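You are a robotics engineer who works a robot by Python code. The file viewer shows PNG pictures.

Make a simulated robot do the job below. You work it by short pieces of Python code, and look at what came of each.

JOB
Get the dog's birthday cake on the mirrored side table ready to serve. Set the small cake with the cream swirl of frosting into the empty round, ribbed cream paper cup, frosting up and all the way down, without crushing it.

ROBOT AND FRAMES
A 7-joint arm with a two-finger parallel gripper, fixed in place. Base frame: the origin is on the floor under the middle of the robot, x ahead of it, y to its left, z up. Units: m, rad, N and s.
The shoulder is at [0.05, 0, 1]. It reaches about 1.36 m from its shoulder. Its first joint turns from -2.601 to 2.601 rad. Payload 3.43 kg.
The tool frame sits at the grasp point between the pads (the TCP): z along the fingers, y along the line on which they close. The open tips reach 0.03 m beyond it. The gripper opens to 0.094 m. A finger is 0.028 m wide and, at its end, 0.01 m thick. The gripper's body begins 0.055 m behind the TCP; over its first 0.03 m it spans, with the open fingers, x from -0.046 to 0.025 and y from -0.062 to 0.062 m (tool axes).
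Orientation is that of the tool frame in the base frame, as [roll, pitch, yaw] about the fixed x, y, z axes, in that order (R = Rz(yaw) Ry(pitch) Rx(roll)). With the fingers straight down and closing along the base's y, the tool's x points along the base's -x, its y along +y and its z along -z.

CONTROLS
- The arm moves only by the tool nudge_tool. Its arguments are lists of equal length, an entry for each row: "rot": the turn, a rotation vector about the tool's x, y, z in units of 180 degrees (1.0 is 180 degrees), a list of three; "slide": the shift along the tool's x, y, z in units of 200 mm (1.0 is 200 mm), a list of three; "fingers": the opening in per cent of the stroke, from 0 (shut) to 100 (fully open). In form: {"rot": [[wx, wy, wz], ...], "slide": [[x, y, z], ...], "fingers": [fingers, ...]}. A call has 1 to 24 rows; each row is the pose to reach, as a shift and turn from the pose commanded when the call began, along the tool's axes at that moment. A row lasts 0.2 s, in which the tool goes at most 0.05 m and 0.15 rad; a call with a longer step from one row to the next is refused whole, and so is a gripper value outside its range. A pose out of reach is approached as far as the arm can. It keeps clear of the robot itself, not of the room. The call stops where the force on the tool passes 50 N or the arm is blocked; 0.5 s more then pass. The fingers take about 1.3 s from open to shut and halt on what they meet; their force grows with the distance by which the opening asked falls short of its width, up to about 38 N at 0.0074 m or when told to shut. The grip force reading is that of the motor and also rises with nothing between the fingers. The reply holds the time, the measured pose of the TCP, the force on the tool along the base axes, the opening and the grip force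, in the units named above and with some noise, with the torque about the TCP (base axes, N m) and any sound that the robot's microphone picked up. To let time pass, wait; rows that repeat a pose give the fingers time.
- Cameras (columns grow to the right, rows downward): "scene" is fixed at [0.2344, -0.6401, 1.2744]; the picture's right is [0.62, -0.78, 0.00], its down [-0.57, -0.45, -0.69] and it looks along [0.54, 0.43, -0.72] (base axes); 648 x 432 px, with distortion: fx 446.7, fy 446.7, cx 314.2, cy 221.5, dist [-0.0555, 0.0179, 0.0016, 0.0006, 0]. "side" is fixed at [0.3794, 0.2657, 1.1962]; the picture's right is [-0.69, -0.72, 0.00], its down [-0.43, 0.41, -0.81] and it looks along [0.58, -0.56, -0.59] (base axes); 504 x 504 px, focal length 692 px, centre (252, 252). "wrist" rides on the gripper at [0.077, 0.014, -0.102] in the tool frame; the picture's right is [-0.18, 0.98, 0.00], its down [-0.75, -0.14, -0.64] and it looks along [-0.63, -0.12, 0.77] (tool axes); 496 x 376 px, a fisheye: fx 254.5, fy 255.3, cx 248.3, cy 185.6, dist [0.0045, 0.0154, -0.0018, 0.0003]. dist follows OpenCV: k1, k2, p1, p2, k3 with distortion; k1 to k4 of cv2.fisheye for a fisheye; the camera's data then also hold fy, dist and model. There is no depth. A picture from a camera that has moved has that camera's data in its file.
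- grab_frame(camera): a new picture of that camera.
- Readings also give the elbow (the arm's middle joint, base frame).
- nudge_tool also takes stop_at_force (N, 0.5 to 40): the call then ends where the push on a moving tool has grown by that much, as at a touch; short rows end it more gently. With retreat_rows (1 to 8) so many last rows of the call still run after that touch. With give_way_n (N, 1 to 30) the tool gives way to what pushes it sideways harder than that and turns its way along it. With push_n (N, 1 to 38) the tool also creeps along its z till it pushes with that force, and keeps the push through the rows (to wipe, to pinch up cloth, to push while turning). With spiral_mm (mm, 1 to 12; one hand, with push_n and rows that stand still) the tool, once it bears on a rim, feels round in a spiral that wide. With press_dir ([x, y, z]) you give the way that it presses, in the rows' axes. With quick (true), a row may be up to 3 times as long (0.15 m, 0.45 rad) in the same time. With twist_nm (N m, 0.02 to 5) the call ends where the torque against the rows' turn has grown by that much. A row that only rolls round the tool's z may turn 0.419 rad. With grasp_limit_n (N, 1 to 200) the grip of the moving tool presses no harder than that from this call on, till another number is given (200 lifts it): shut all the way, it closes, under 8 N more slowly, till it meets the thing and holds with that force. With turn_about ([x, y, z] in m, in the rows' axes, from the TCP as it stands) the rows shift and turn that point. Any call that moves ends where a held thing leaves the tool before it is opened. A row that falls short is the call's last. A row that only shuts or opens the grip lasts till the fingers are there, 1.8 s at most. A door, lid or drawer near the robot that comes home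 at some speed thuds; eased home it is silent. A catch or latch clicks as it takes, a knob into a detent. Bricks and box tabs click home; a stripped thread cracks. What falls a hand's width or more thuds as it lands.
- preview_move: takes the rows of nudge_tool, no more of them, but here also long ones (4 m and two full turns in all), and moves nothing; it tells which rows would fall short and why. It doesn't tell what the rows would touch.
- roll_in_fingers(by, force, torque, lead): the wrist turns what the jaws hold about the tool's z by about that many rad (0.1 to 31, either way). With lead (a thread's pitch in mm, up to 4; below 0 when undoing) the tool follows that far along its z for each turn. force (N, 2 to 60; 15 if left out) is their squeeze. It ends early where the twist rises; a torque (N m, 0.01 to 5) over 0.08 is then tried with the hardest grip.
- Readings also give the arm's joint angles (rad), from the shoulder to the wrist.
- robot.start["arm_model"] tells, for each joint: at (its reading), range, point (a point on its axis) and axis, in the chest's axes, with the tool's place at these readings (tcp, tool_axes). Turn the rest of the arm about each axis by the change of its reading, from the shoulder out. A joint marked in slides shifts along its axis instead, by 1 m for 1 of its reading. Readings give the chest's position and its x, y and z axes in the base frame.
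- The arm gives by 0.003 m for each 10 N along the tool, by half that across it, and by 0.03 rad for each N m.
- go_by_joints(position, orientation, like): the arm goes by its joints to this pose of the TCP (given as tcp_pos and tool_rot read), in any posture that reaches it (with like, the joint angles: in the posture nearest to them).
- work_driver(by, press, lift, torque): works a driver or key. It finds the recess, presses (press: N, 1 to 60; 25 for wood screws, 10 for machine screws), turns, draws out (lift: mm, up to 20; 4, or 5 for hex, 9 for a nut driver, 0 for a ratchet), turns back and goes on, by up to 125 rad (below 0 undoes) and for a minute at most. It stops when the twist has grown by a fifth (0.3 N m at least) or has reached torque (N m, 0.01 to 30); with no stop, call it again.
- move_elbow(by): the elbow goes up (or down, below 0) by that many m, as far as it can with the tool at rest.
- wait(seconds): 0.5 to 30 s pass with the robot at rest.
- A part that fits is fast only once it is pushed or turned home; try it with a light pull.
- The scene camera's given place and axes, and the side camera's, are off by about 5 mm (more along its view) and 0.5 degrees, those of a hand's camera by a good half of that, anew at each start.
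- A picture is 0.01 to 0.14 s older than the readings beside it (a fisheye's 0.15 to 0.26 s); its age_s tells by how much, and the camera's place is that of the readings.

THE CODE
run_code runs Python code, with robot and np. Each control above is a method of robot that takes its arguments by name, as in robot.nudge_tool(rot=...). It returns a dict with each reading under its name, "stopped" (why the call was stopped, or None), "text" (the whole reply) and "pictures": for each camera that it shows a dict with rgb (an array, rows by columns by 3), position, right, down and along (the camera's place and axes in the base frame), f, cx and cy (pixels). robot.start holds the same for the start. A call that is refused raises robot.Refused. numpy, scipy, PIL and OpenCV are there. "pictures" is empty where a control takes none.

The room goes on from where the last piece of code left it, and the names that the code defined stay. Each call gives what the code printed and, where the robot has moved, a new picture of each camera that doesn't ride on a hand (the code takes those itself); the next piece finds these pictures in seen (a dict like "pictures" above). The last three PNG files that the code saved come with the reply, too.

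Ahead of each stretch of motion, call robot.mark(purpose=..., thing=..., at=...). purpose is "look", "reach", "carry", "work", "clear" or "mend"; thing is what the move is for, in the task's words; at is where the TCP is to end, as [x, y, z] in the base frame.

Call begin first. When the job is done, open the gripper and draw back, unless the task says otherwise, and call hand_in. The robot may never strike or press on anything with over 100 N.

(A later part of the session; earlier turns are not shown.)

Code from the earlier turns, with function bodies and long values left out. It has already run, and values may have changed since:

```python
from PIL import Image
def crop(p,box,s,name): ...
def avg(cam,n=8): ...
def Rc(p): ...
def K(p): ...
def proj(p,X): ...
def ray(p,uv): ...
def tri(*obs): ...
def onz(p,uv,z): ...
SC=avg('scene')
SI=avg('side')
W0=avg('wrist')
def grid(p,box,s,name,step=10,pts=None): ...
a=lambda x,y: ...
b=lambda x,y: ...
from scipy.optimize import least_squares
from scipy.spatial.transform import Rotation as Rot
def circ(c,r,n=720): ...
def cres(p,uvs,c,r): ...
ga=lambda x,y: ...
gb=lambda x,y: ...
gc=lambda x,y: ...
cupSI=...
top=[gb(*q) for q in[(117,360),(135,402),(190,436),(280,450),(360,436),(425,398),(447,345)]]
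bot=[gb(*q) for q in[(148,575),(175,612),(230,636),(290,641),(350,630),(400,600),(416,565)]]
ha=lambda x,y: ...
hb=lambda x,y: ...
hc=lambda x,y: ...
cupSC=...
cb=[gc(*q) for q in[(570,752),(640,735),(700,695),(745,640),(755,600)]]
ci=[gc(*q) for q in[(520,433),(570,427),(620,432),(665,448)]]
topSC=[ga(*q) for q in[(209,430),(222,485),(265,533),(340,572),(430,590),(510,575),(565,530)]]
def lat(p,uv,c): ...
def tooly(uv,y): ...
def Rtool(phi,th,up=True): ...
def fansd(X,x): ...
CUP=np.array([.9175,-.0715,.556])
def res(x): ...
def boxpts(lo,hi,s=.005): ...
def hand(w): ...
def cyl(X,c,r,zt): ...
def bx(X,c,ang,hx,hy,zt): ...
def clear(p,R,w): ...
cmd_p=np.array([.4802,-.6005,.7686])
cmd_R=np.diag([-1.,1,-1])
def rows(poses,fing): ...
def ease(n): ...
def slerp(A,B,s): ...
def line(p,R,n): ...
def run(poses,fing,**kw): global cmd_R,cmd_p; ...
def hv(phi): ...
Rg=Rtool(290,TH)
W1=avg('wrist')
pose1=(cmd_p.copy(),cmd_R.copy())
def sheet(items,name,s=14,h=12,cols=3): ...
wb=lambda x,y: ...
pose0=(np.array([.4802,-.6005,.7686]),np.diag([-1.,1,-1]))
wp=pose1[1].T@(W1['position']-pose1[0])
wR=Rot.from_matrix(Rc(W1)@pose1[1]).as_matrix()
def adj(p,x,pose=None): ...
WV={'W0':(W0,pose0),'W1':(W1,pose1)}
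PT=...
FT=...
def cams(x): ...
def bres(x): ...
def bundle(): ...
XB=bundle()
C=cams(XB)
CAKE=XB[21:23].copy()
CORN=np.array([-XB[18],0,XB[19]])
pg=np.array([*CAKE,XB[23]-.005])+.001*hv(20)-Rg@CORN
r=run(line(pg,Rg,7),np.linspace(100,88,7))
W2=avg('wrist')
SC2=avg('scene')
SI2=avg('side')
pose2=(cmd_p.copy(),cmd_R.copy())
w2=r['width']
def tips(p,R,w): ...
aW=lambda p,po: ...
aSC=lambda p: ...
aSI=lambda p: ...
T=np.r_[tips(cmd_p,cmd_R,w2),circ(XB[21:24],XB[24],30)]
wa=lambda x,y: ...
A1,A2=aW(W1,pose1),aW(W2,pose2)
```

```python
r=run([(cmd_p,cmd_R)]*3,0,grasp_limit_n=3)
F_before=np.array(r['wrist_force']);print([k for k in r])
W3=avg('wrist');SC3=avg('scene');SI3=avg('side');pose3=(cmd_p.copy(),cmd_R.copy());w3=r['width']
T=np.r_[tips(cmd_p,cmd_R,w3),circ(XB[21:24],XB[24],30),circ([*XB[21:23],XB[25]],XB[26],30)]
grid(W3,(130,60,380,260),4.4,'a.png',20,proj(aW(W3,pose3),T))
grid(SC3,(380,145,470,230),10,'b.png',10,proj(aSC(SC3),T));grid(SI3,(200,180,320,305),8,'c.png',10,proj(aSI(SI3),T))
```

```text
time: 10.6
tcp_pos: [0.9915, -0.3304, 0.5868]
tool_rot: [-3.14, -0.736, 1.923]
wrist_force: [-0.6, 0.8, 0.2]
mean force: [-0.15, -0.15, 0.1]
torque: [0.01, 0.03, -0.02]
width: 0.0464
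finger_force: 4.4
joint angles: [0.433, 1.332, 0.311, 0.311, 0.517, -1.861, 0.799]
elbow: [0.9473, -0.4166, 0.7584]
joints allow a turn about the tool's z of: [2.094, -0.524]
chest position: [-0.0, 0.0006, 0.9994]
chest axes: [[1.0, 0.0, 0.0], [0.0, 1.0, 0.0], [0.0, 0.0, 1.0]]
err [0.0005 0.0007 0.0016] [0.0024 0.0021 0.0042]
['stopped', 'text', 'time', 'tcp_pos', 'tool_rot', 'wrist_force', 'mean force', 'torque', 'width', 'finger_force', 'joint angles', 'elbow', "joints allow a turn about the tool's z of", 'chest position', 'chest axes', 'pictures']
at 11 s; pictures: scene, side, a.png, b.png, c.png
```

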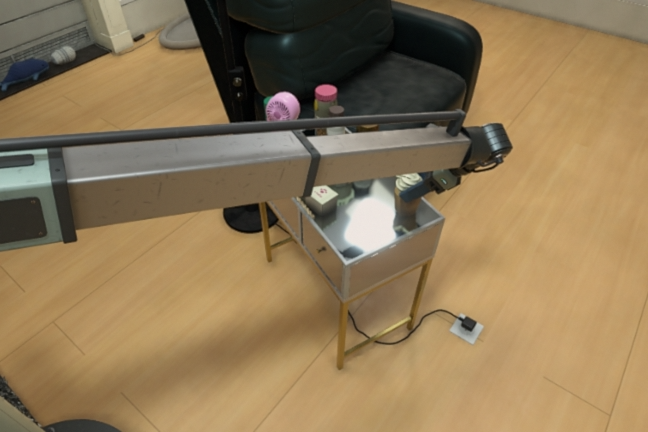

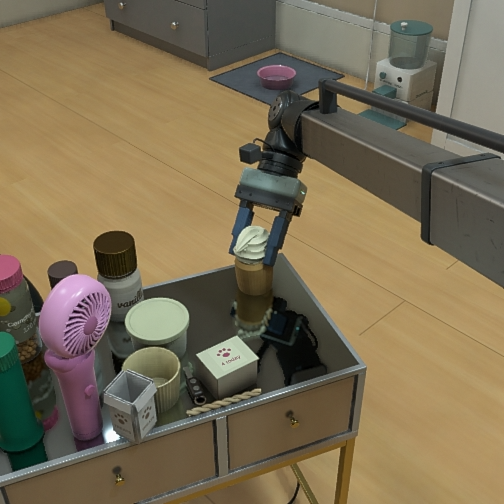

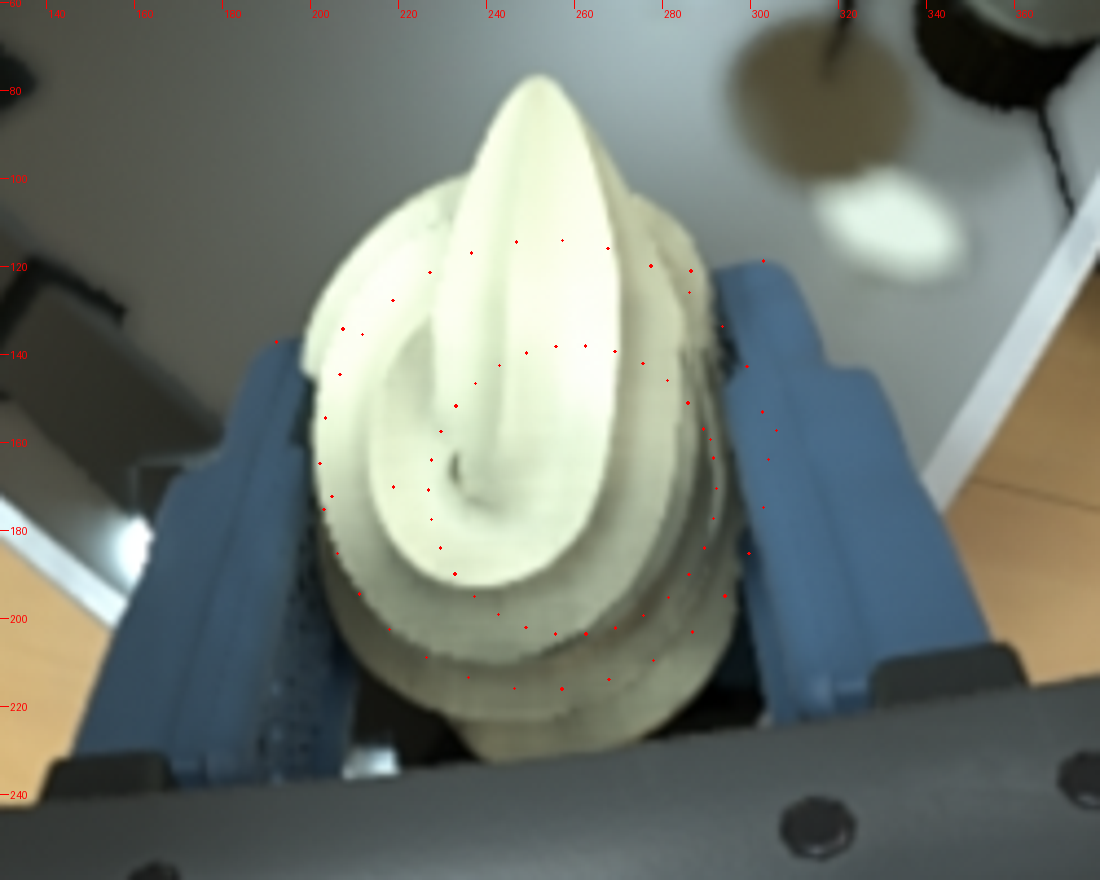

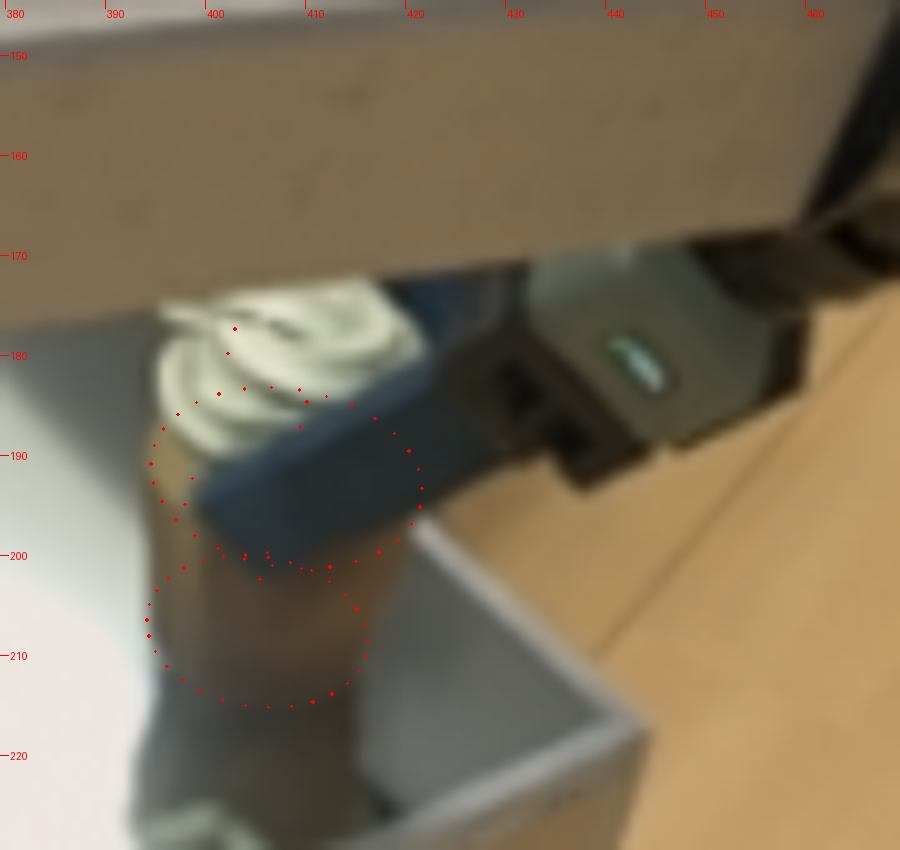

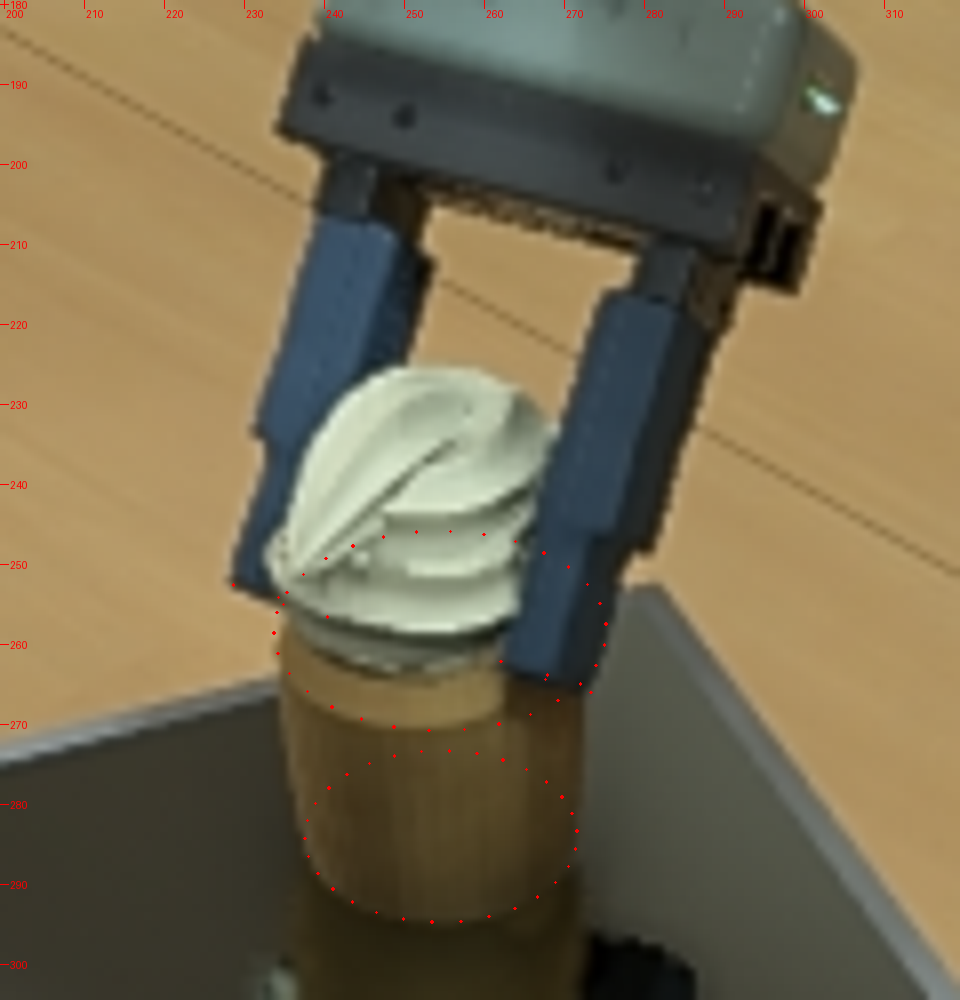

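```python
robot.mark(purpose='mend',thing='small cake with the cream swirl of frosting',at=cmd_p.tolist())
r=run([(cmd_p,cmd_R)]*2,60)
W4=avg('wrist',2);SI4=avg('side',2);SC4=avg('scene',2);pose4=(cmd_p.copy(),cmd_R.copy());w4=r['width']
T=np.r_[tips(cmd_p,cmd_R,w4),circ(XB[21:24],XB[24],30),circ([*XB[21:23],XB[25]],XB[26],30)]
grid(W4,(130,60,380,260),4.4,'a.png',20,proj(aW(W4,pose4),T))
grid(SC4,(380,145,470,230),10,'b.png',10,proj(aSC(SC4),T));grid(SI4,(200,180,320,305),8,'c.png',10,proj(aSI(SI4),T))
```

```text
time: 11.6
tcp_pos: [0.9914, -0.3304, 0.5868]
tool_rot: [-3.14, -0.736, 1.923]
wrist_force: [-0.3, 0.0, 0.7]
mean force: [-0.04, 0.18, -0.07]
torque: [0.03, -0.05, 0.01]
width: 0.0559
finger_force: 0.1
joint angles: [0.433, 1.332, 0.311, 0.311, 0.517, -1.861, 0.799]
elbow: [0.9473, -0.4166, 0.7584]
joints allow a turn about the tool's z of: [2.094, -0.524]
chest position: [-0.0, 0.0006, 0.9994]
chest axes: [[1.0, 0.0, 0.0], [0.0, 1.0, 0.0], [0.0, 0.0, 1.0]]
err [0.0004 0.0007 0.0016] [0.0024 0.0021 0.0042]
at 12 s; pictures: scene, side, a.png, b.png, c.png
```

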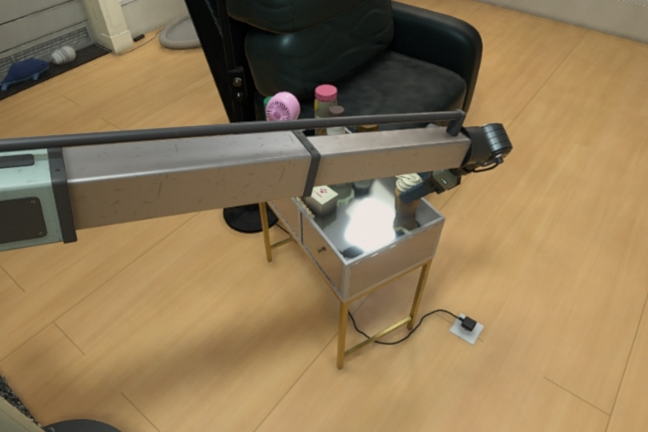

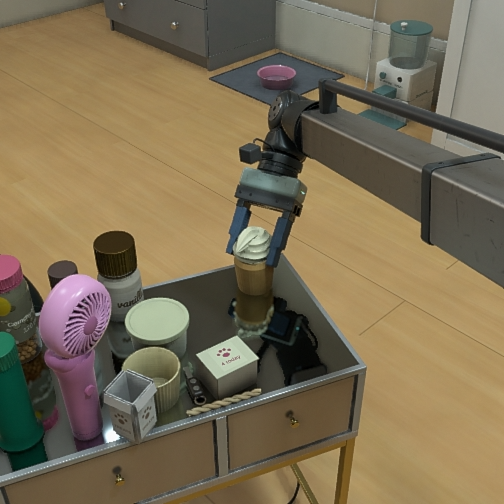

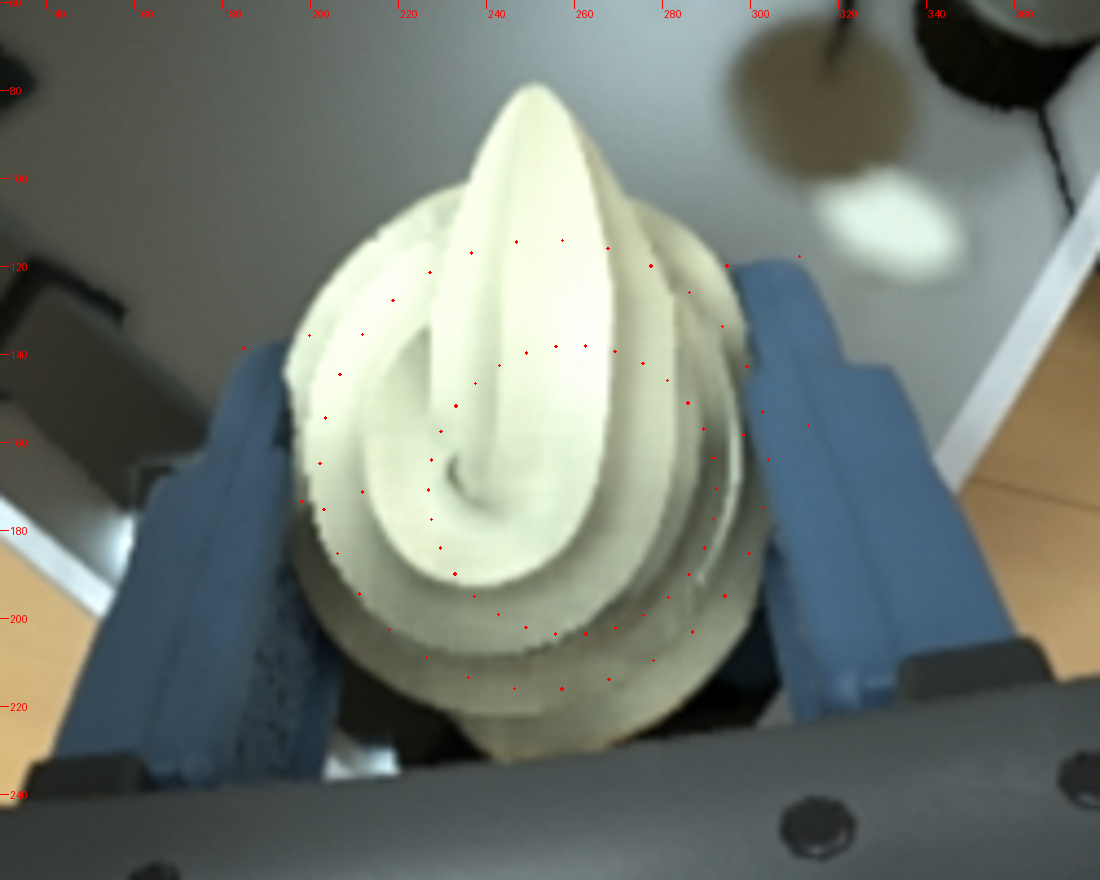

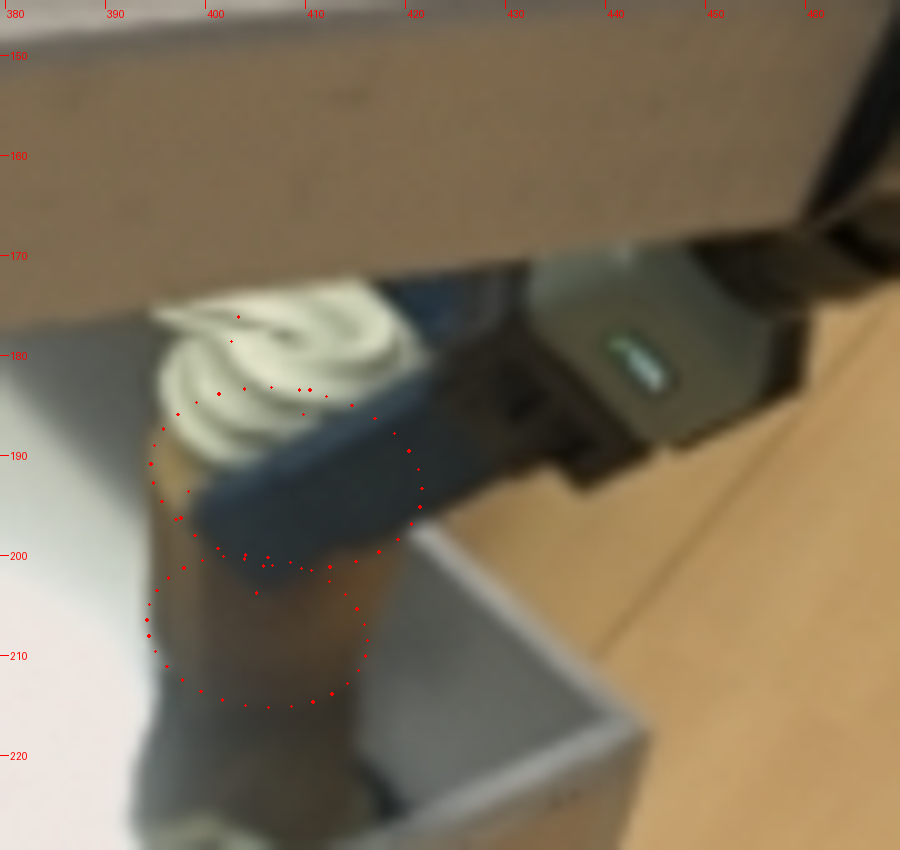

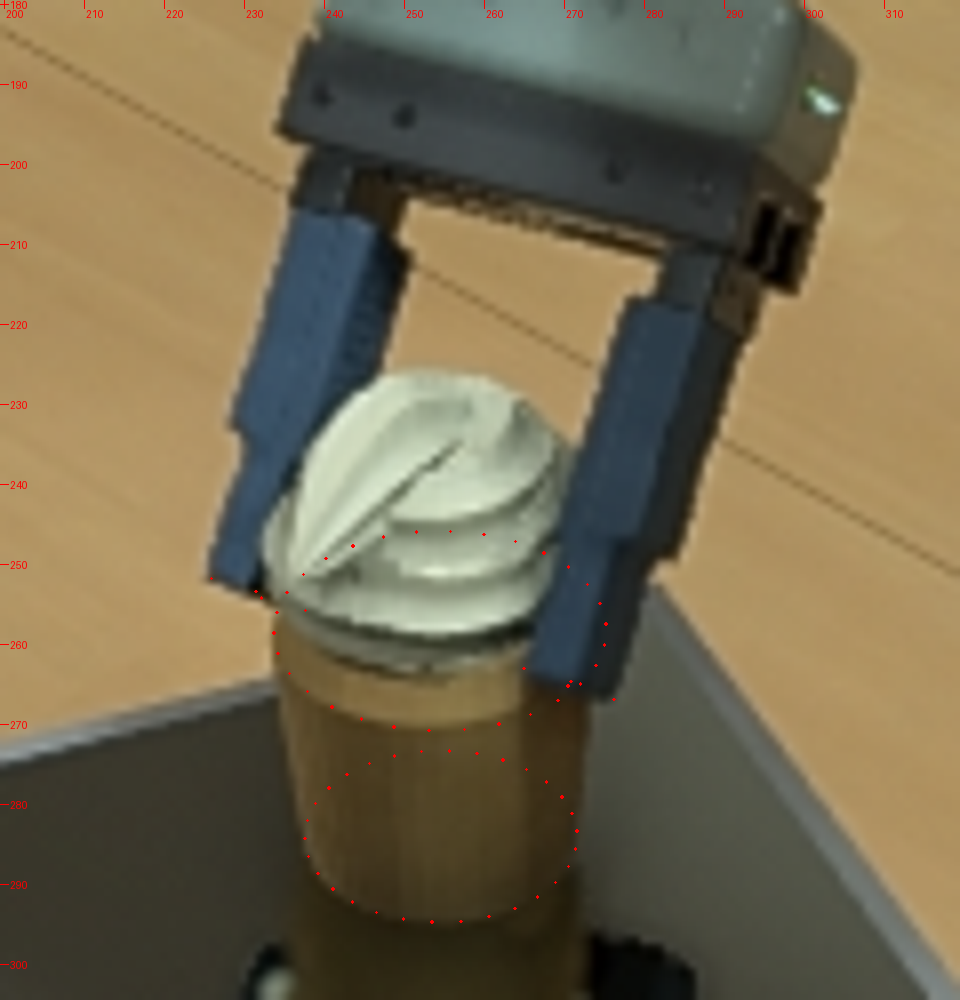

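```python
CUP=XB[27:30].copy()
d_cup=np.array([*(CUP[:2]-CAKE),0]);p_place=pg+d_cup+[0,0,.007]
robot.mark(purpose='carry',thing='small cake with the cream swirl of frosting',at=p_place.tolist())
r=run(line(pg+[0,0,.016],Rg,4),60)
W5=avg('wrist',3);SI5=avg('side',3);SC5=avg('scene',3);pose5=(cmd_p.copy(),cmd_R.copy());w5=r['width']
def cakepts(d): return np.r_[circ(XB[21:24],XB[24],30),circ([*XB[21:23],XB[25]],XB[26],30)]+d
T=np.r_[tips(cmd_p,cmd_R,w5),cakepts(cmd_p-pg)]
grid(W5,(130,60,380,260),4.4,'a.png',20,proj(aW(W5,pose5),T))
grid(SC5,(380,145,470,230),10,'b.png',10,proj(aSC(SC5),T));grid(SI5,(200,180,320,305),8,'c.png',10,proj(aSI(SI5),T))
```

```text
time: 12.7
tcp_pos: [0.9925, -0.3315, 0.6028]
tool_rot: [-3.141, -0.736, 1.923]
wrist_force: [0.4, 0.5, -0.8]
torque: [-0.03, 0.01, -0.04]
width: 0.0559
finger_force: 0.0
joint angles: [0.433, 1.346, 0.309, 0.309, 0.518, -1.873, 0.806]
elbow: [0.9494, -0.4138, 0.7734]
joints allow a turn about the tool's z of: [2.094, -0.524]
chest position: [-0.0, 0.0006, 0.9994]
chest axes: [[1.0, 0.0, 0.0], [0.0, 1.0, 0.0], [0.0, 0.0, 1.0]]
err [ 0.0015 -0.0004  0.0016] [0.0026 0.0014 0.0035]
at 13 s; pictures: scene, side, a.png, b.png, c.png
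```

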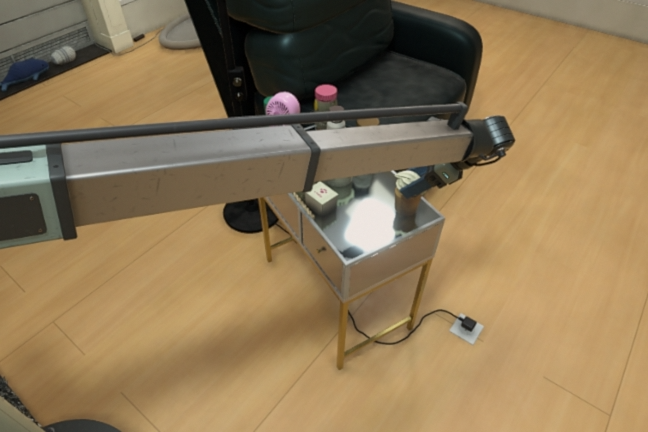

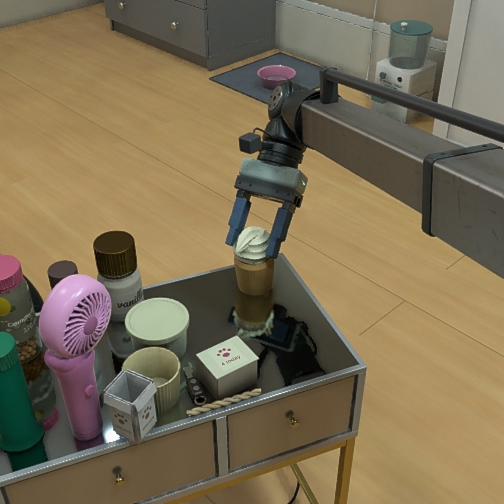

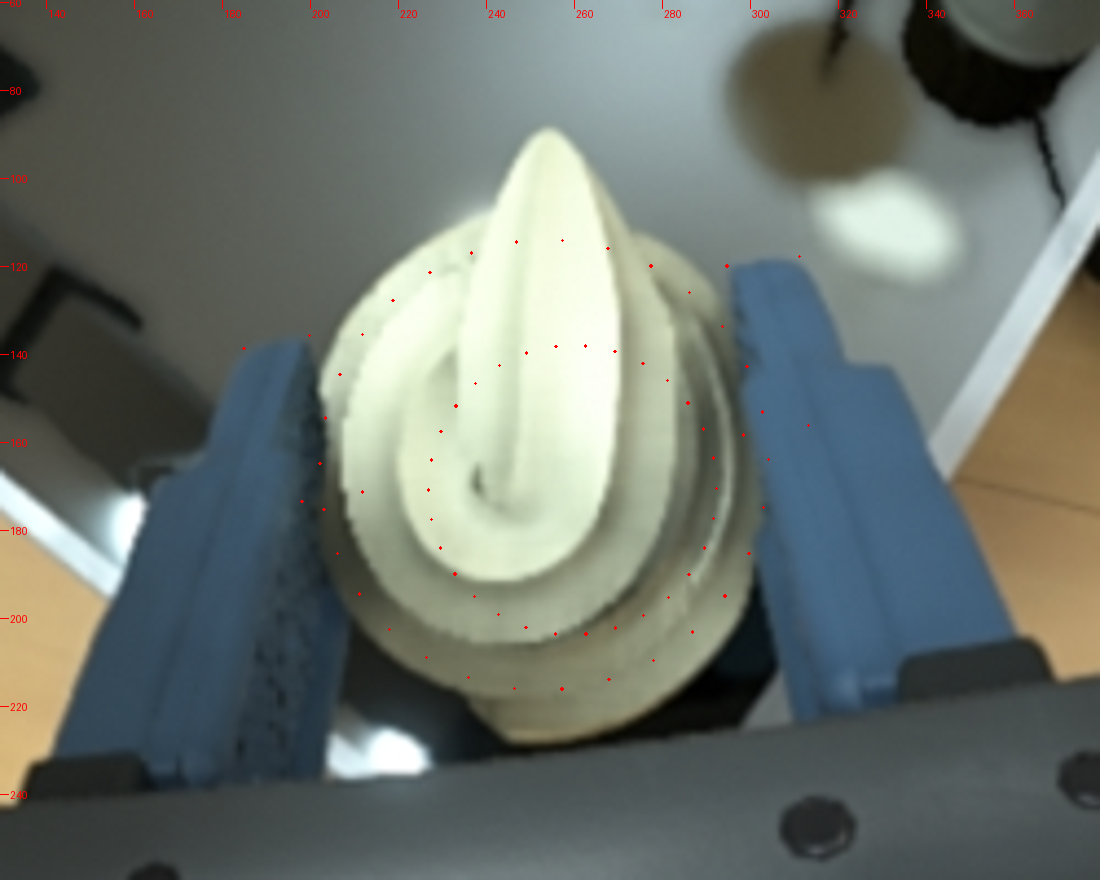

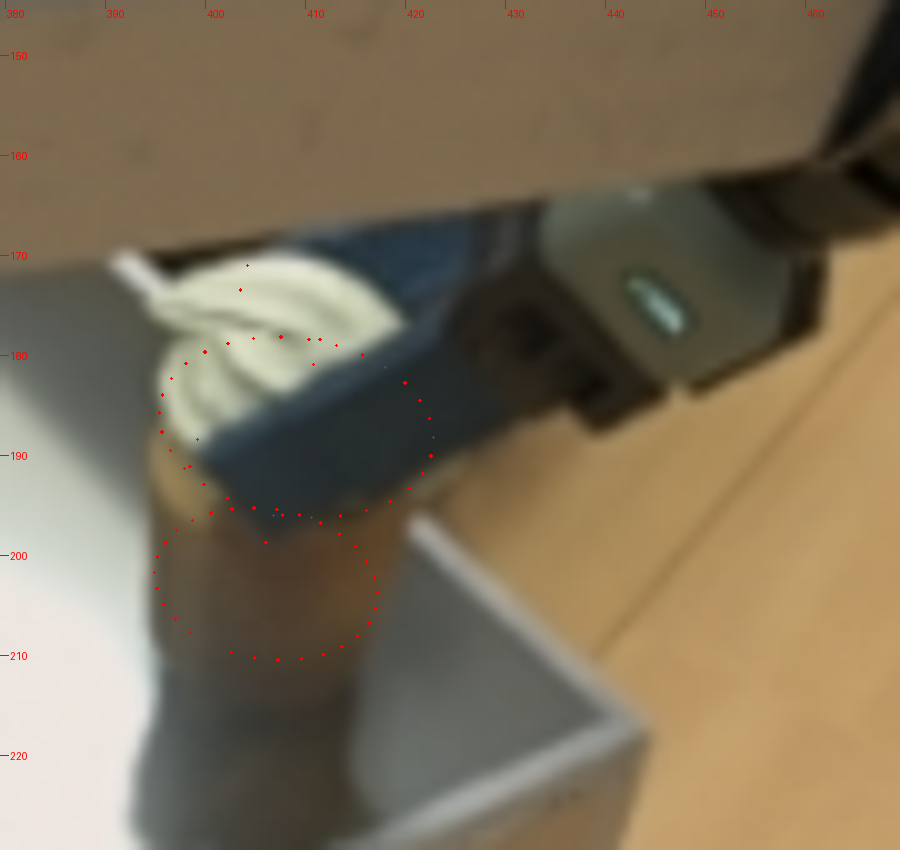

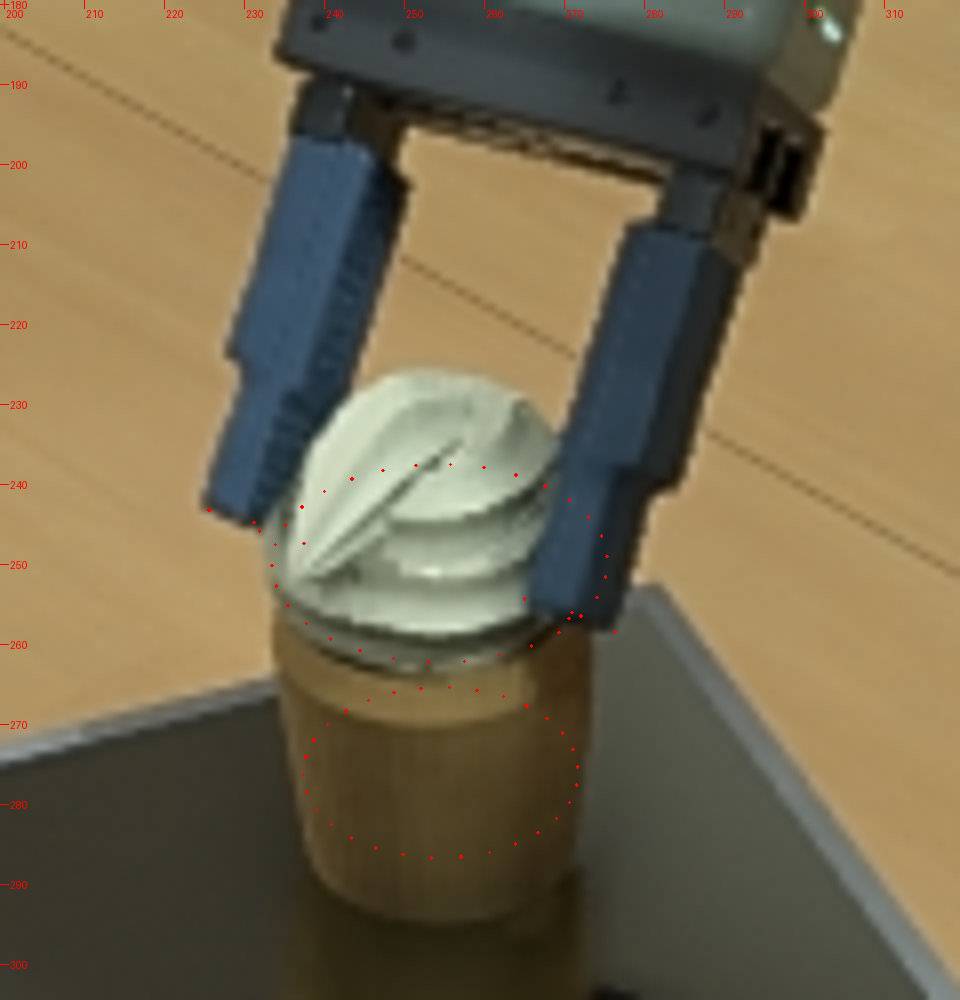

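```python
robot.mark(purpose='mend',thing='small cake with the cream swirl of frosting',at=pg.tolist())
path=[(cmd_p,cmd_R)]+line(pg,Rg,4)
r=run(path,80)
W6=avg('wrist',6);SI6=avg('side',6);SC6=avg('scene',6);pose6=(cmd_p.copy(),cmd_R.copy());w6=r['width']
def side_by(items,box,s,name):
    ims=[grid(p,box,s,None,20) for p in items];S=Image.new('RGB',(sum(i.width for i in ims),ims[0].height))
    for k,i in enumerate(ims):S.paste(i,(k*i.width,0))
    S.save(name)
side_by([W2,W6],(165,65,335,245),4.4,'a.png');side_by([SI2,SI5,SI6],(220,215,290,305),8,'b.png');side_by([SC2,SC6],(385,165,435,225),12,'c.png')
```

```text
time: 14.5
tcp_pos: [0.9916, -0.3315, 0.5861]
tool_rot: [-3.14, -0.736, 1.923]
wrist_force: [0.5, -0.4, 0.7]
torque: [0.01, -0.01, 0.04]
width: 0.0751
finger_force: 0.1
joint angles: [0.433, 1.332, 0.311, 0.311, 0.517, -1.861, 0.799]
elbow: [0.9503, -0.4157, 0.758]
joints allow a turn about the tool's z of: [2.094, -0.524]
chest position: [-0.0, 0.0006, 0.9994]
chest axes: [[1.0, 0.0, 0.0], [0.0, 1.0, 0.0], [0.0, 0.0, 1.0]]
err [ 0.0006 -0.0004  0.0009] [0.0024 0.0021 0.0042]
at 15 s; pictures: scene, side, a.png, b.png, c.png
```

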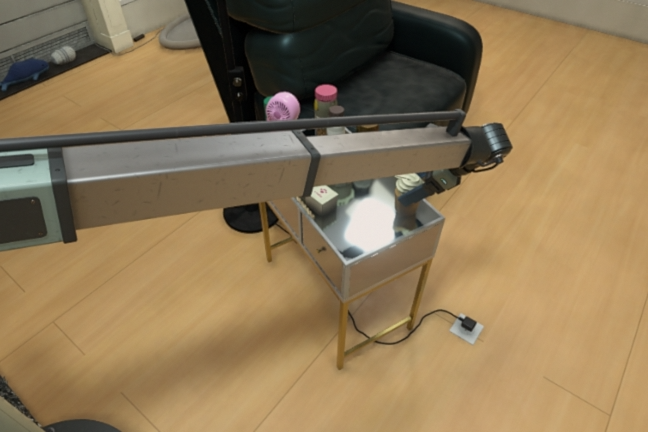

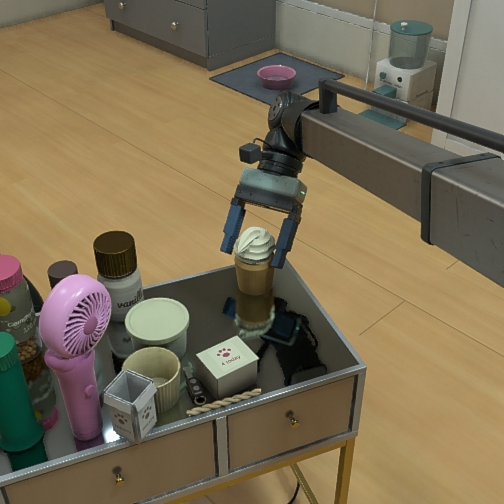

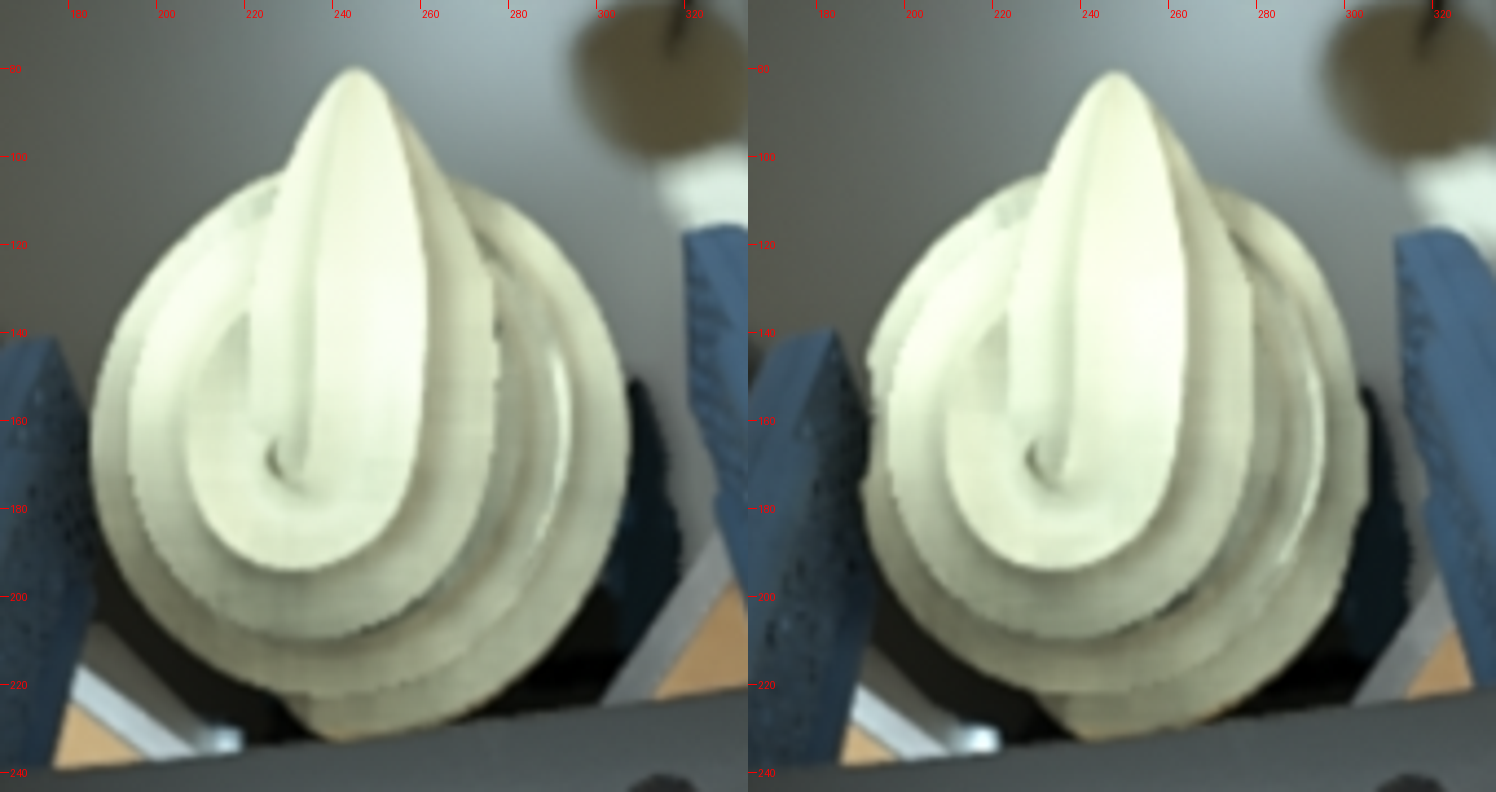

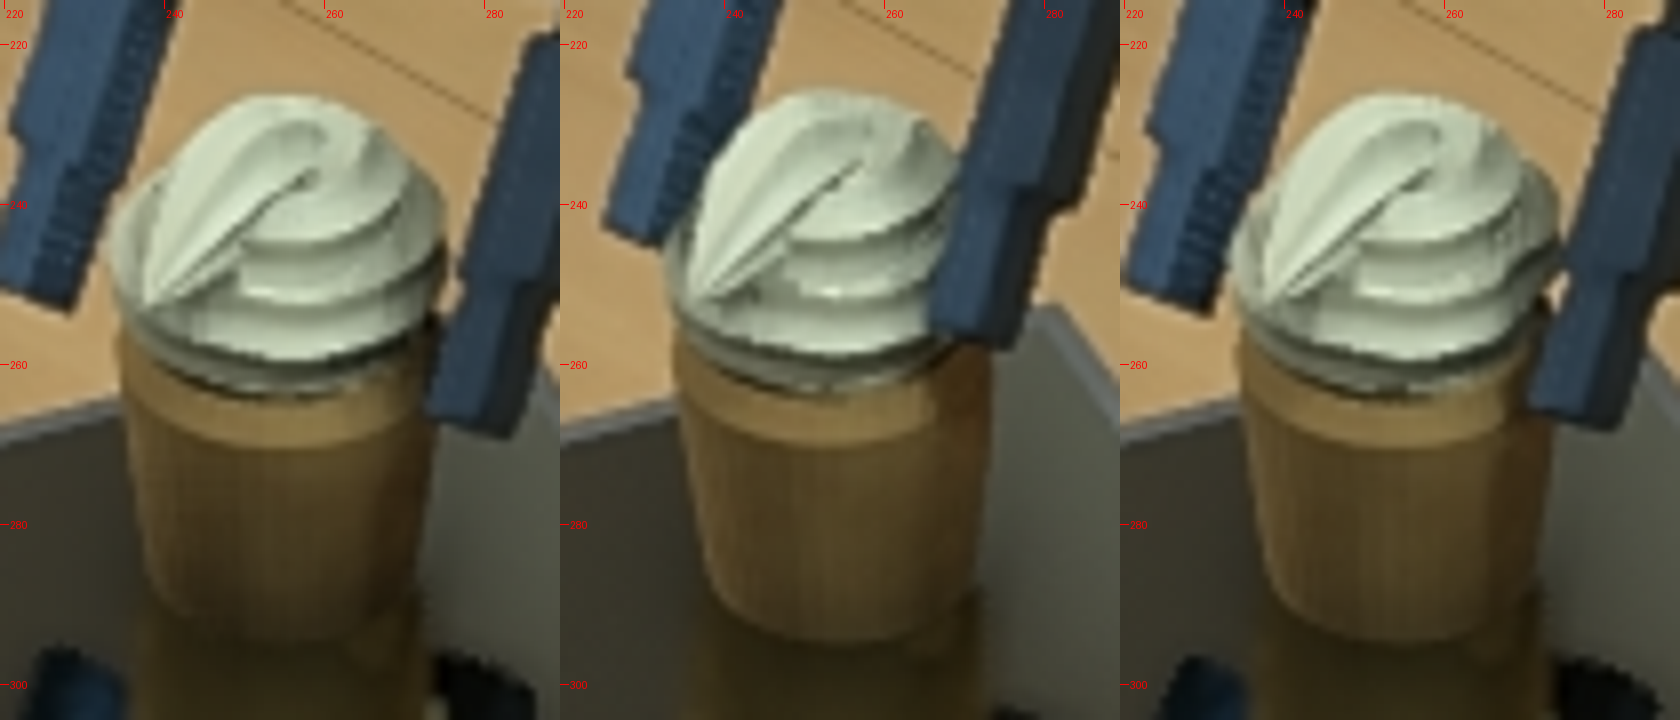

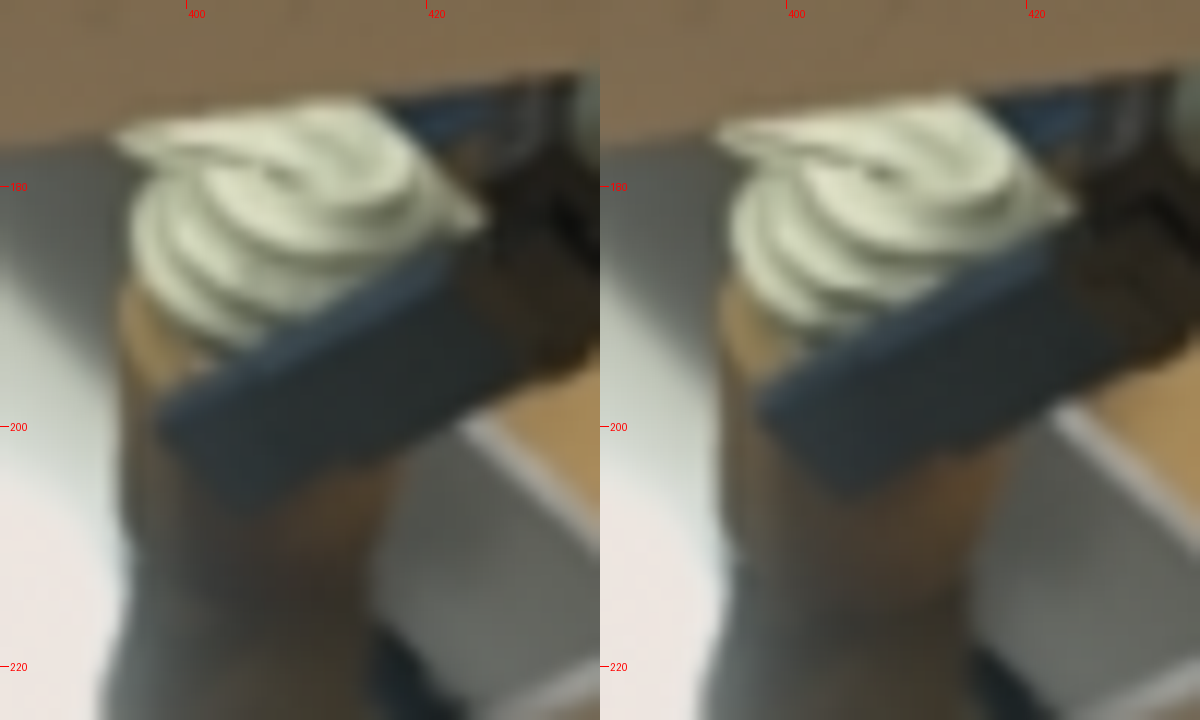

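```python
r=robot.wait(seconds=2);print(r['text']);F0=np.array(r.get('mean force',r['wrist_force']))
W7=avg('wrist',6);SI7=avg('side',6)
def fw(p):
    g=p['rgb'].astype(float);o=[]
    for v in(140,150,160,170,180,190,200):
        m=np.where((g[v,170:318,0]>85)&(g[v,170:318,1]>g[v,170:318,2]+6))[0];o.append((m.min()+170,m.max()+170,m.max()-m.min()))
    return np.array(o).T
for p in(W2,W3,W4,W6,W7):print(fw(p))
side_by([W2,W7],(165,65,335,245),4.4,'a.png');side_by([SI2,SI6,SI7],(220,215,290,305),8,'b.png')
```

```text
time: 16.5
tcp_pos: [0.9916, -0.3315, 0.5862]
tool_rot: [-3.14, -0.736, 1.923]
wrist_force: [-0.3, 1.0, 0.1]
mean force: [0.01, 0.09, 0.01]
torque: [0.0, 0.01, 0.04]
width: 0.0751
finger_force: 0.0
joint angles: [0.433, 1.332, 0.311, 0.311, 0.517, -1.859, 0.799]
elbow: [0.9503, -0.4157, 0.758]
chest position: [-0.0, 0.0006, 0.9994]
chest axes: [[1.0, 0.0, 0.0], [0.0, 1.0, 0.0], [0.0, 0.0, 1.0]]
[[187 187 185 186 187 191 197]
 [304 307 307 307 305 302 297]
 [117 120 122 121 118 111 100]]
[[172 201 201 201 204 209 216]
 [292 291 293 294 291 279 294]
 [120  90  92  93  87  70  78]]
[[171 196 196 197 202 207 214]
 [299 297 298 298 295 301 299]
 [128 101 102 101  93  94  85]]
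[[187 192 193 193 192 194 200]
 [301 303 305 305 304 301 298]
 [114 111 112 112 112 107  98]]
[[192 191 193 192 191 193 199]
 [301 303 305 305 304 301 298]
 [109 112 112 113 113 108  99]]
at 17 s; pictures: scene, side, a.png, b.png
```

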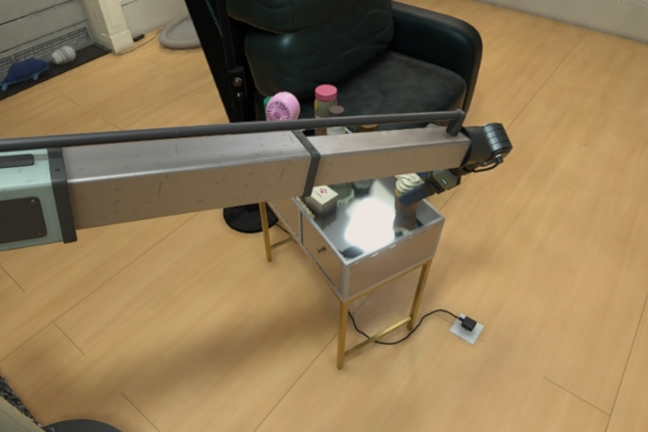

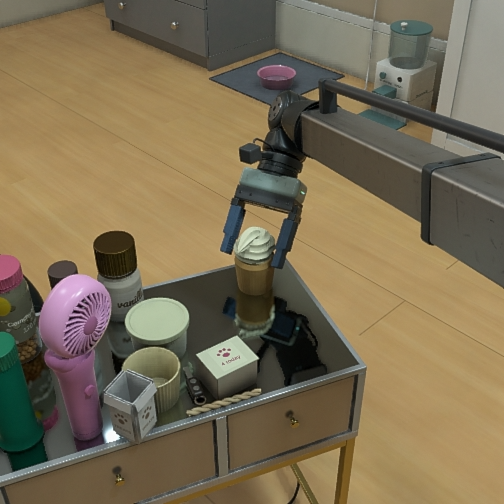

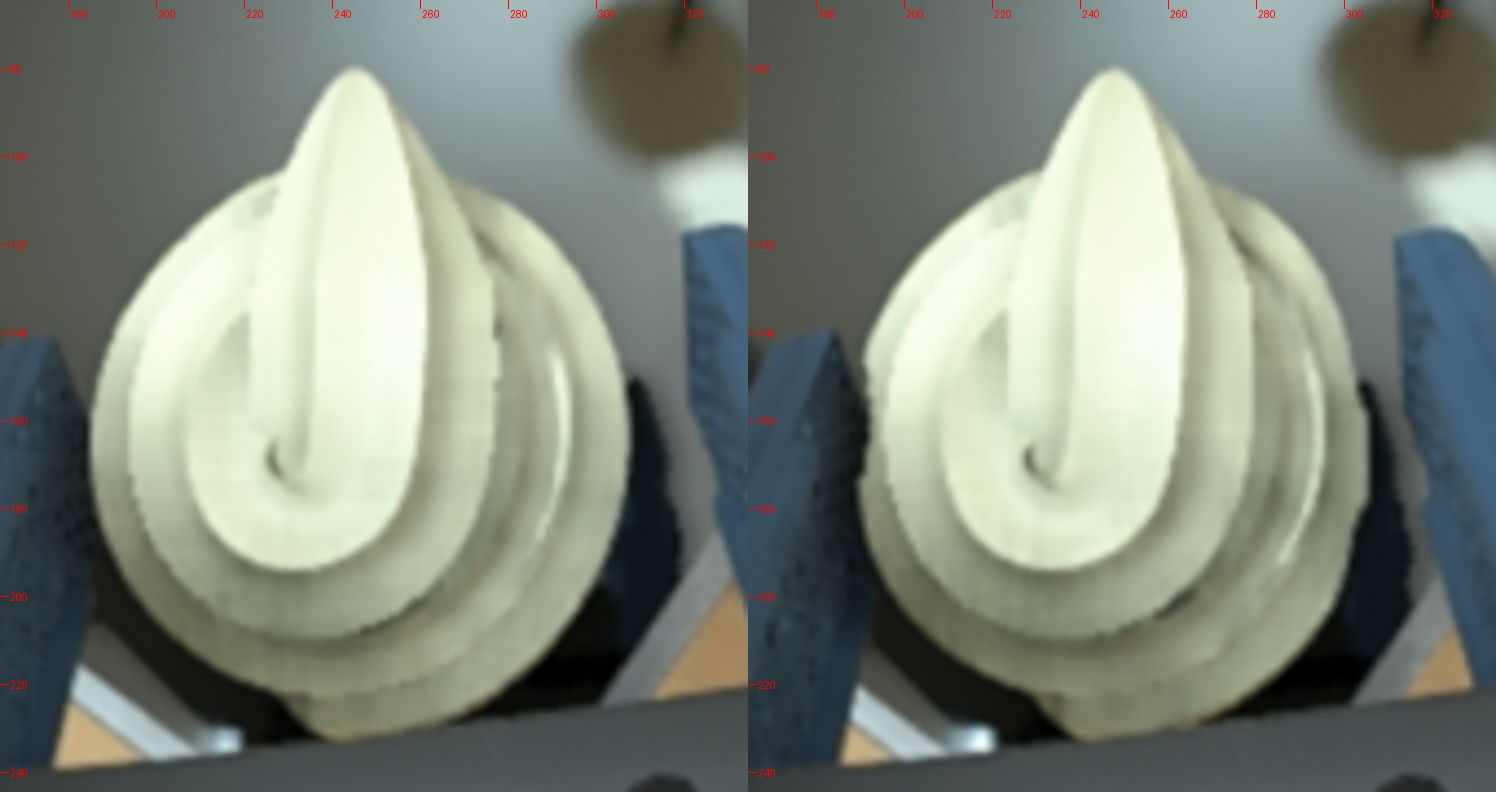

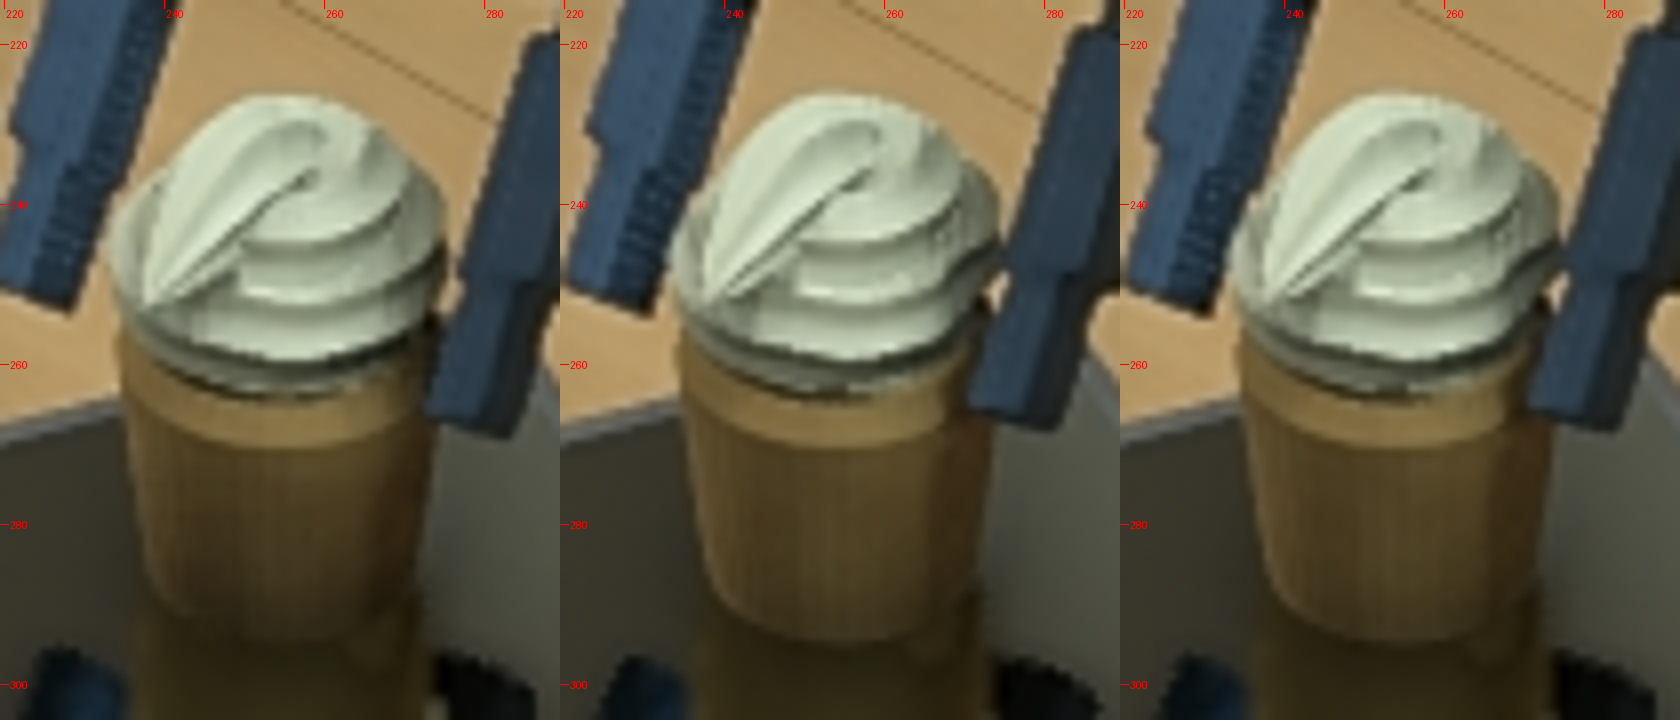

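```python
pg2=pg+[0,0,-.002]+.0005*hv(20)
robot.mark(purpose='mend',thing='small cake with the cream swirl of frosting',at=pg2.tolist())
r=run([(pg2,Rg)]*7,[74,68,63,59,55.5,55.5,55.5],grasp_limit_n=2)
W8=avg('wrist',3);SI8=avg('side',3);pose8=(cmd_p.copy(),cmd_R.copy());w8=r['width']
side_by([W7,W8],(165,65,335,245),4.4,'a.png');side_by([SI7,SI8],(220,215,290,305),8,'b.png')
```

```text
time: 18.8
tcp_pos: [0.991, -0.3311, 0.5837]
tool_rot: [-3.14, -0.736, 1.923]
wrist_force: [-0.6, 0.1, 0.2]
mean force: [0.07, -0.09, -0.02]
torque: [-0.01, 0.01, -0.03]
width: 0.0536
finger_force: 2.4
joint angles: [0.433, 1.33, 0.311, 0.311, 0.517, -1.859, 0.798]
elbow: [0.95, -0.4155, 0.7524]
joints allow a turn about the tool's z of: [2.094, -0.698]
chest position: [-0.0, 0.0006, 0.9994]
chest axes: [[1.0, 0.0, 0.0], [0.0, 1.0, 0.0], [0.0, 0.0, 1.0]]
err [-0.0004 -0.0001  0.0005] [0.0024 0.0021 0.0042]
at 19 s; pictures: scene, side, a.png, b.png
```

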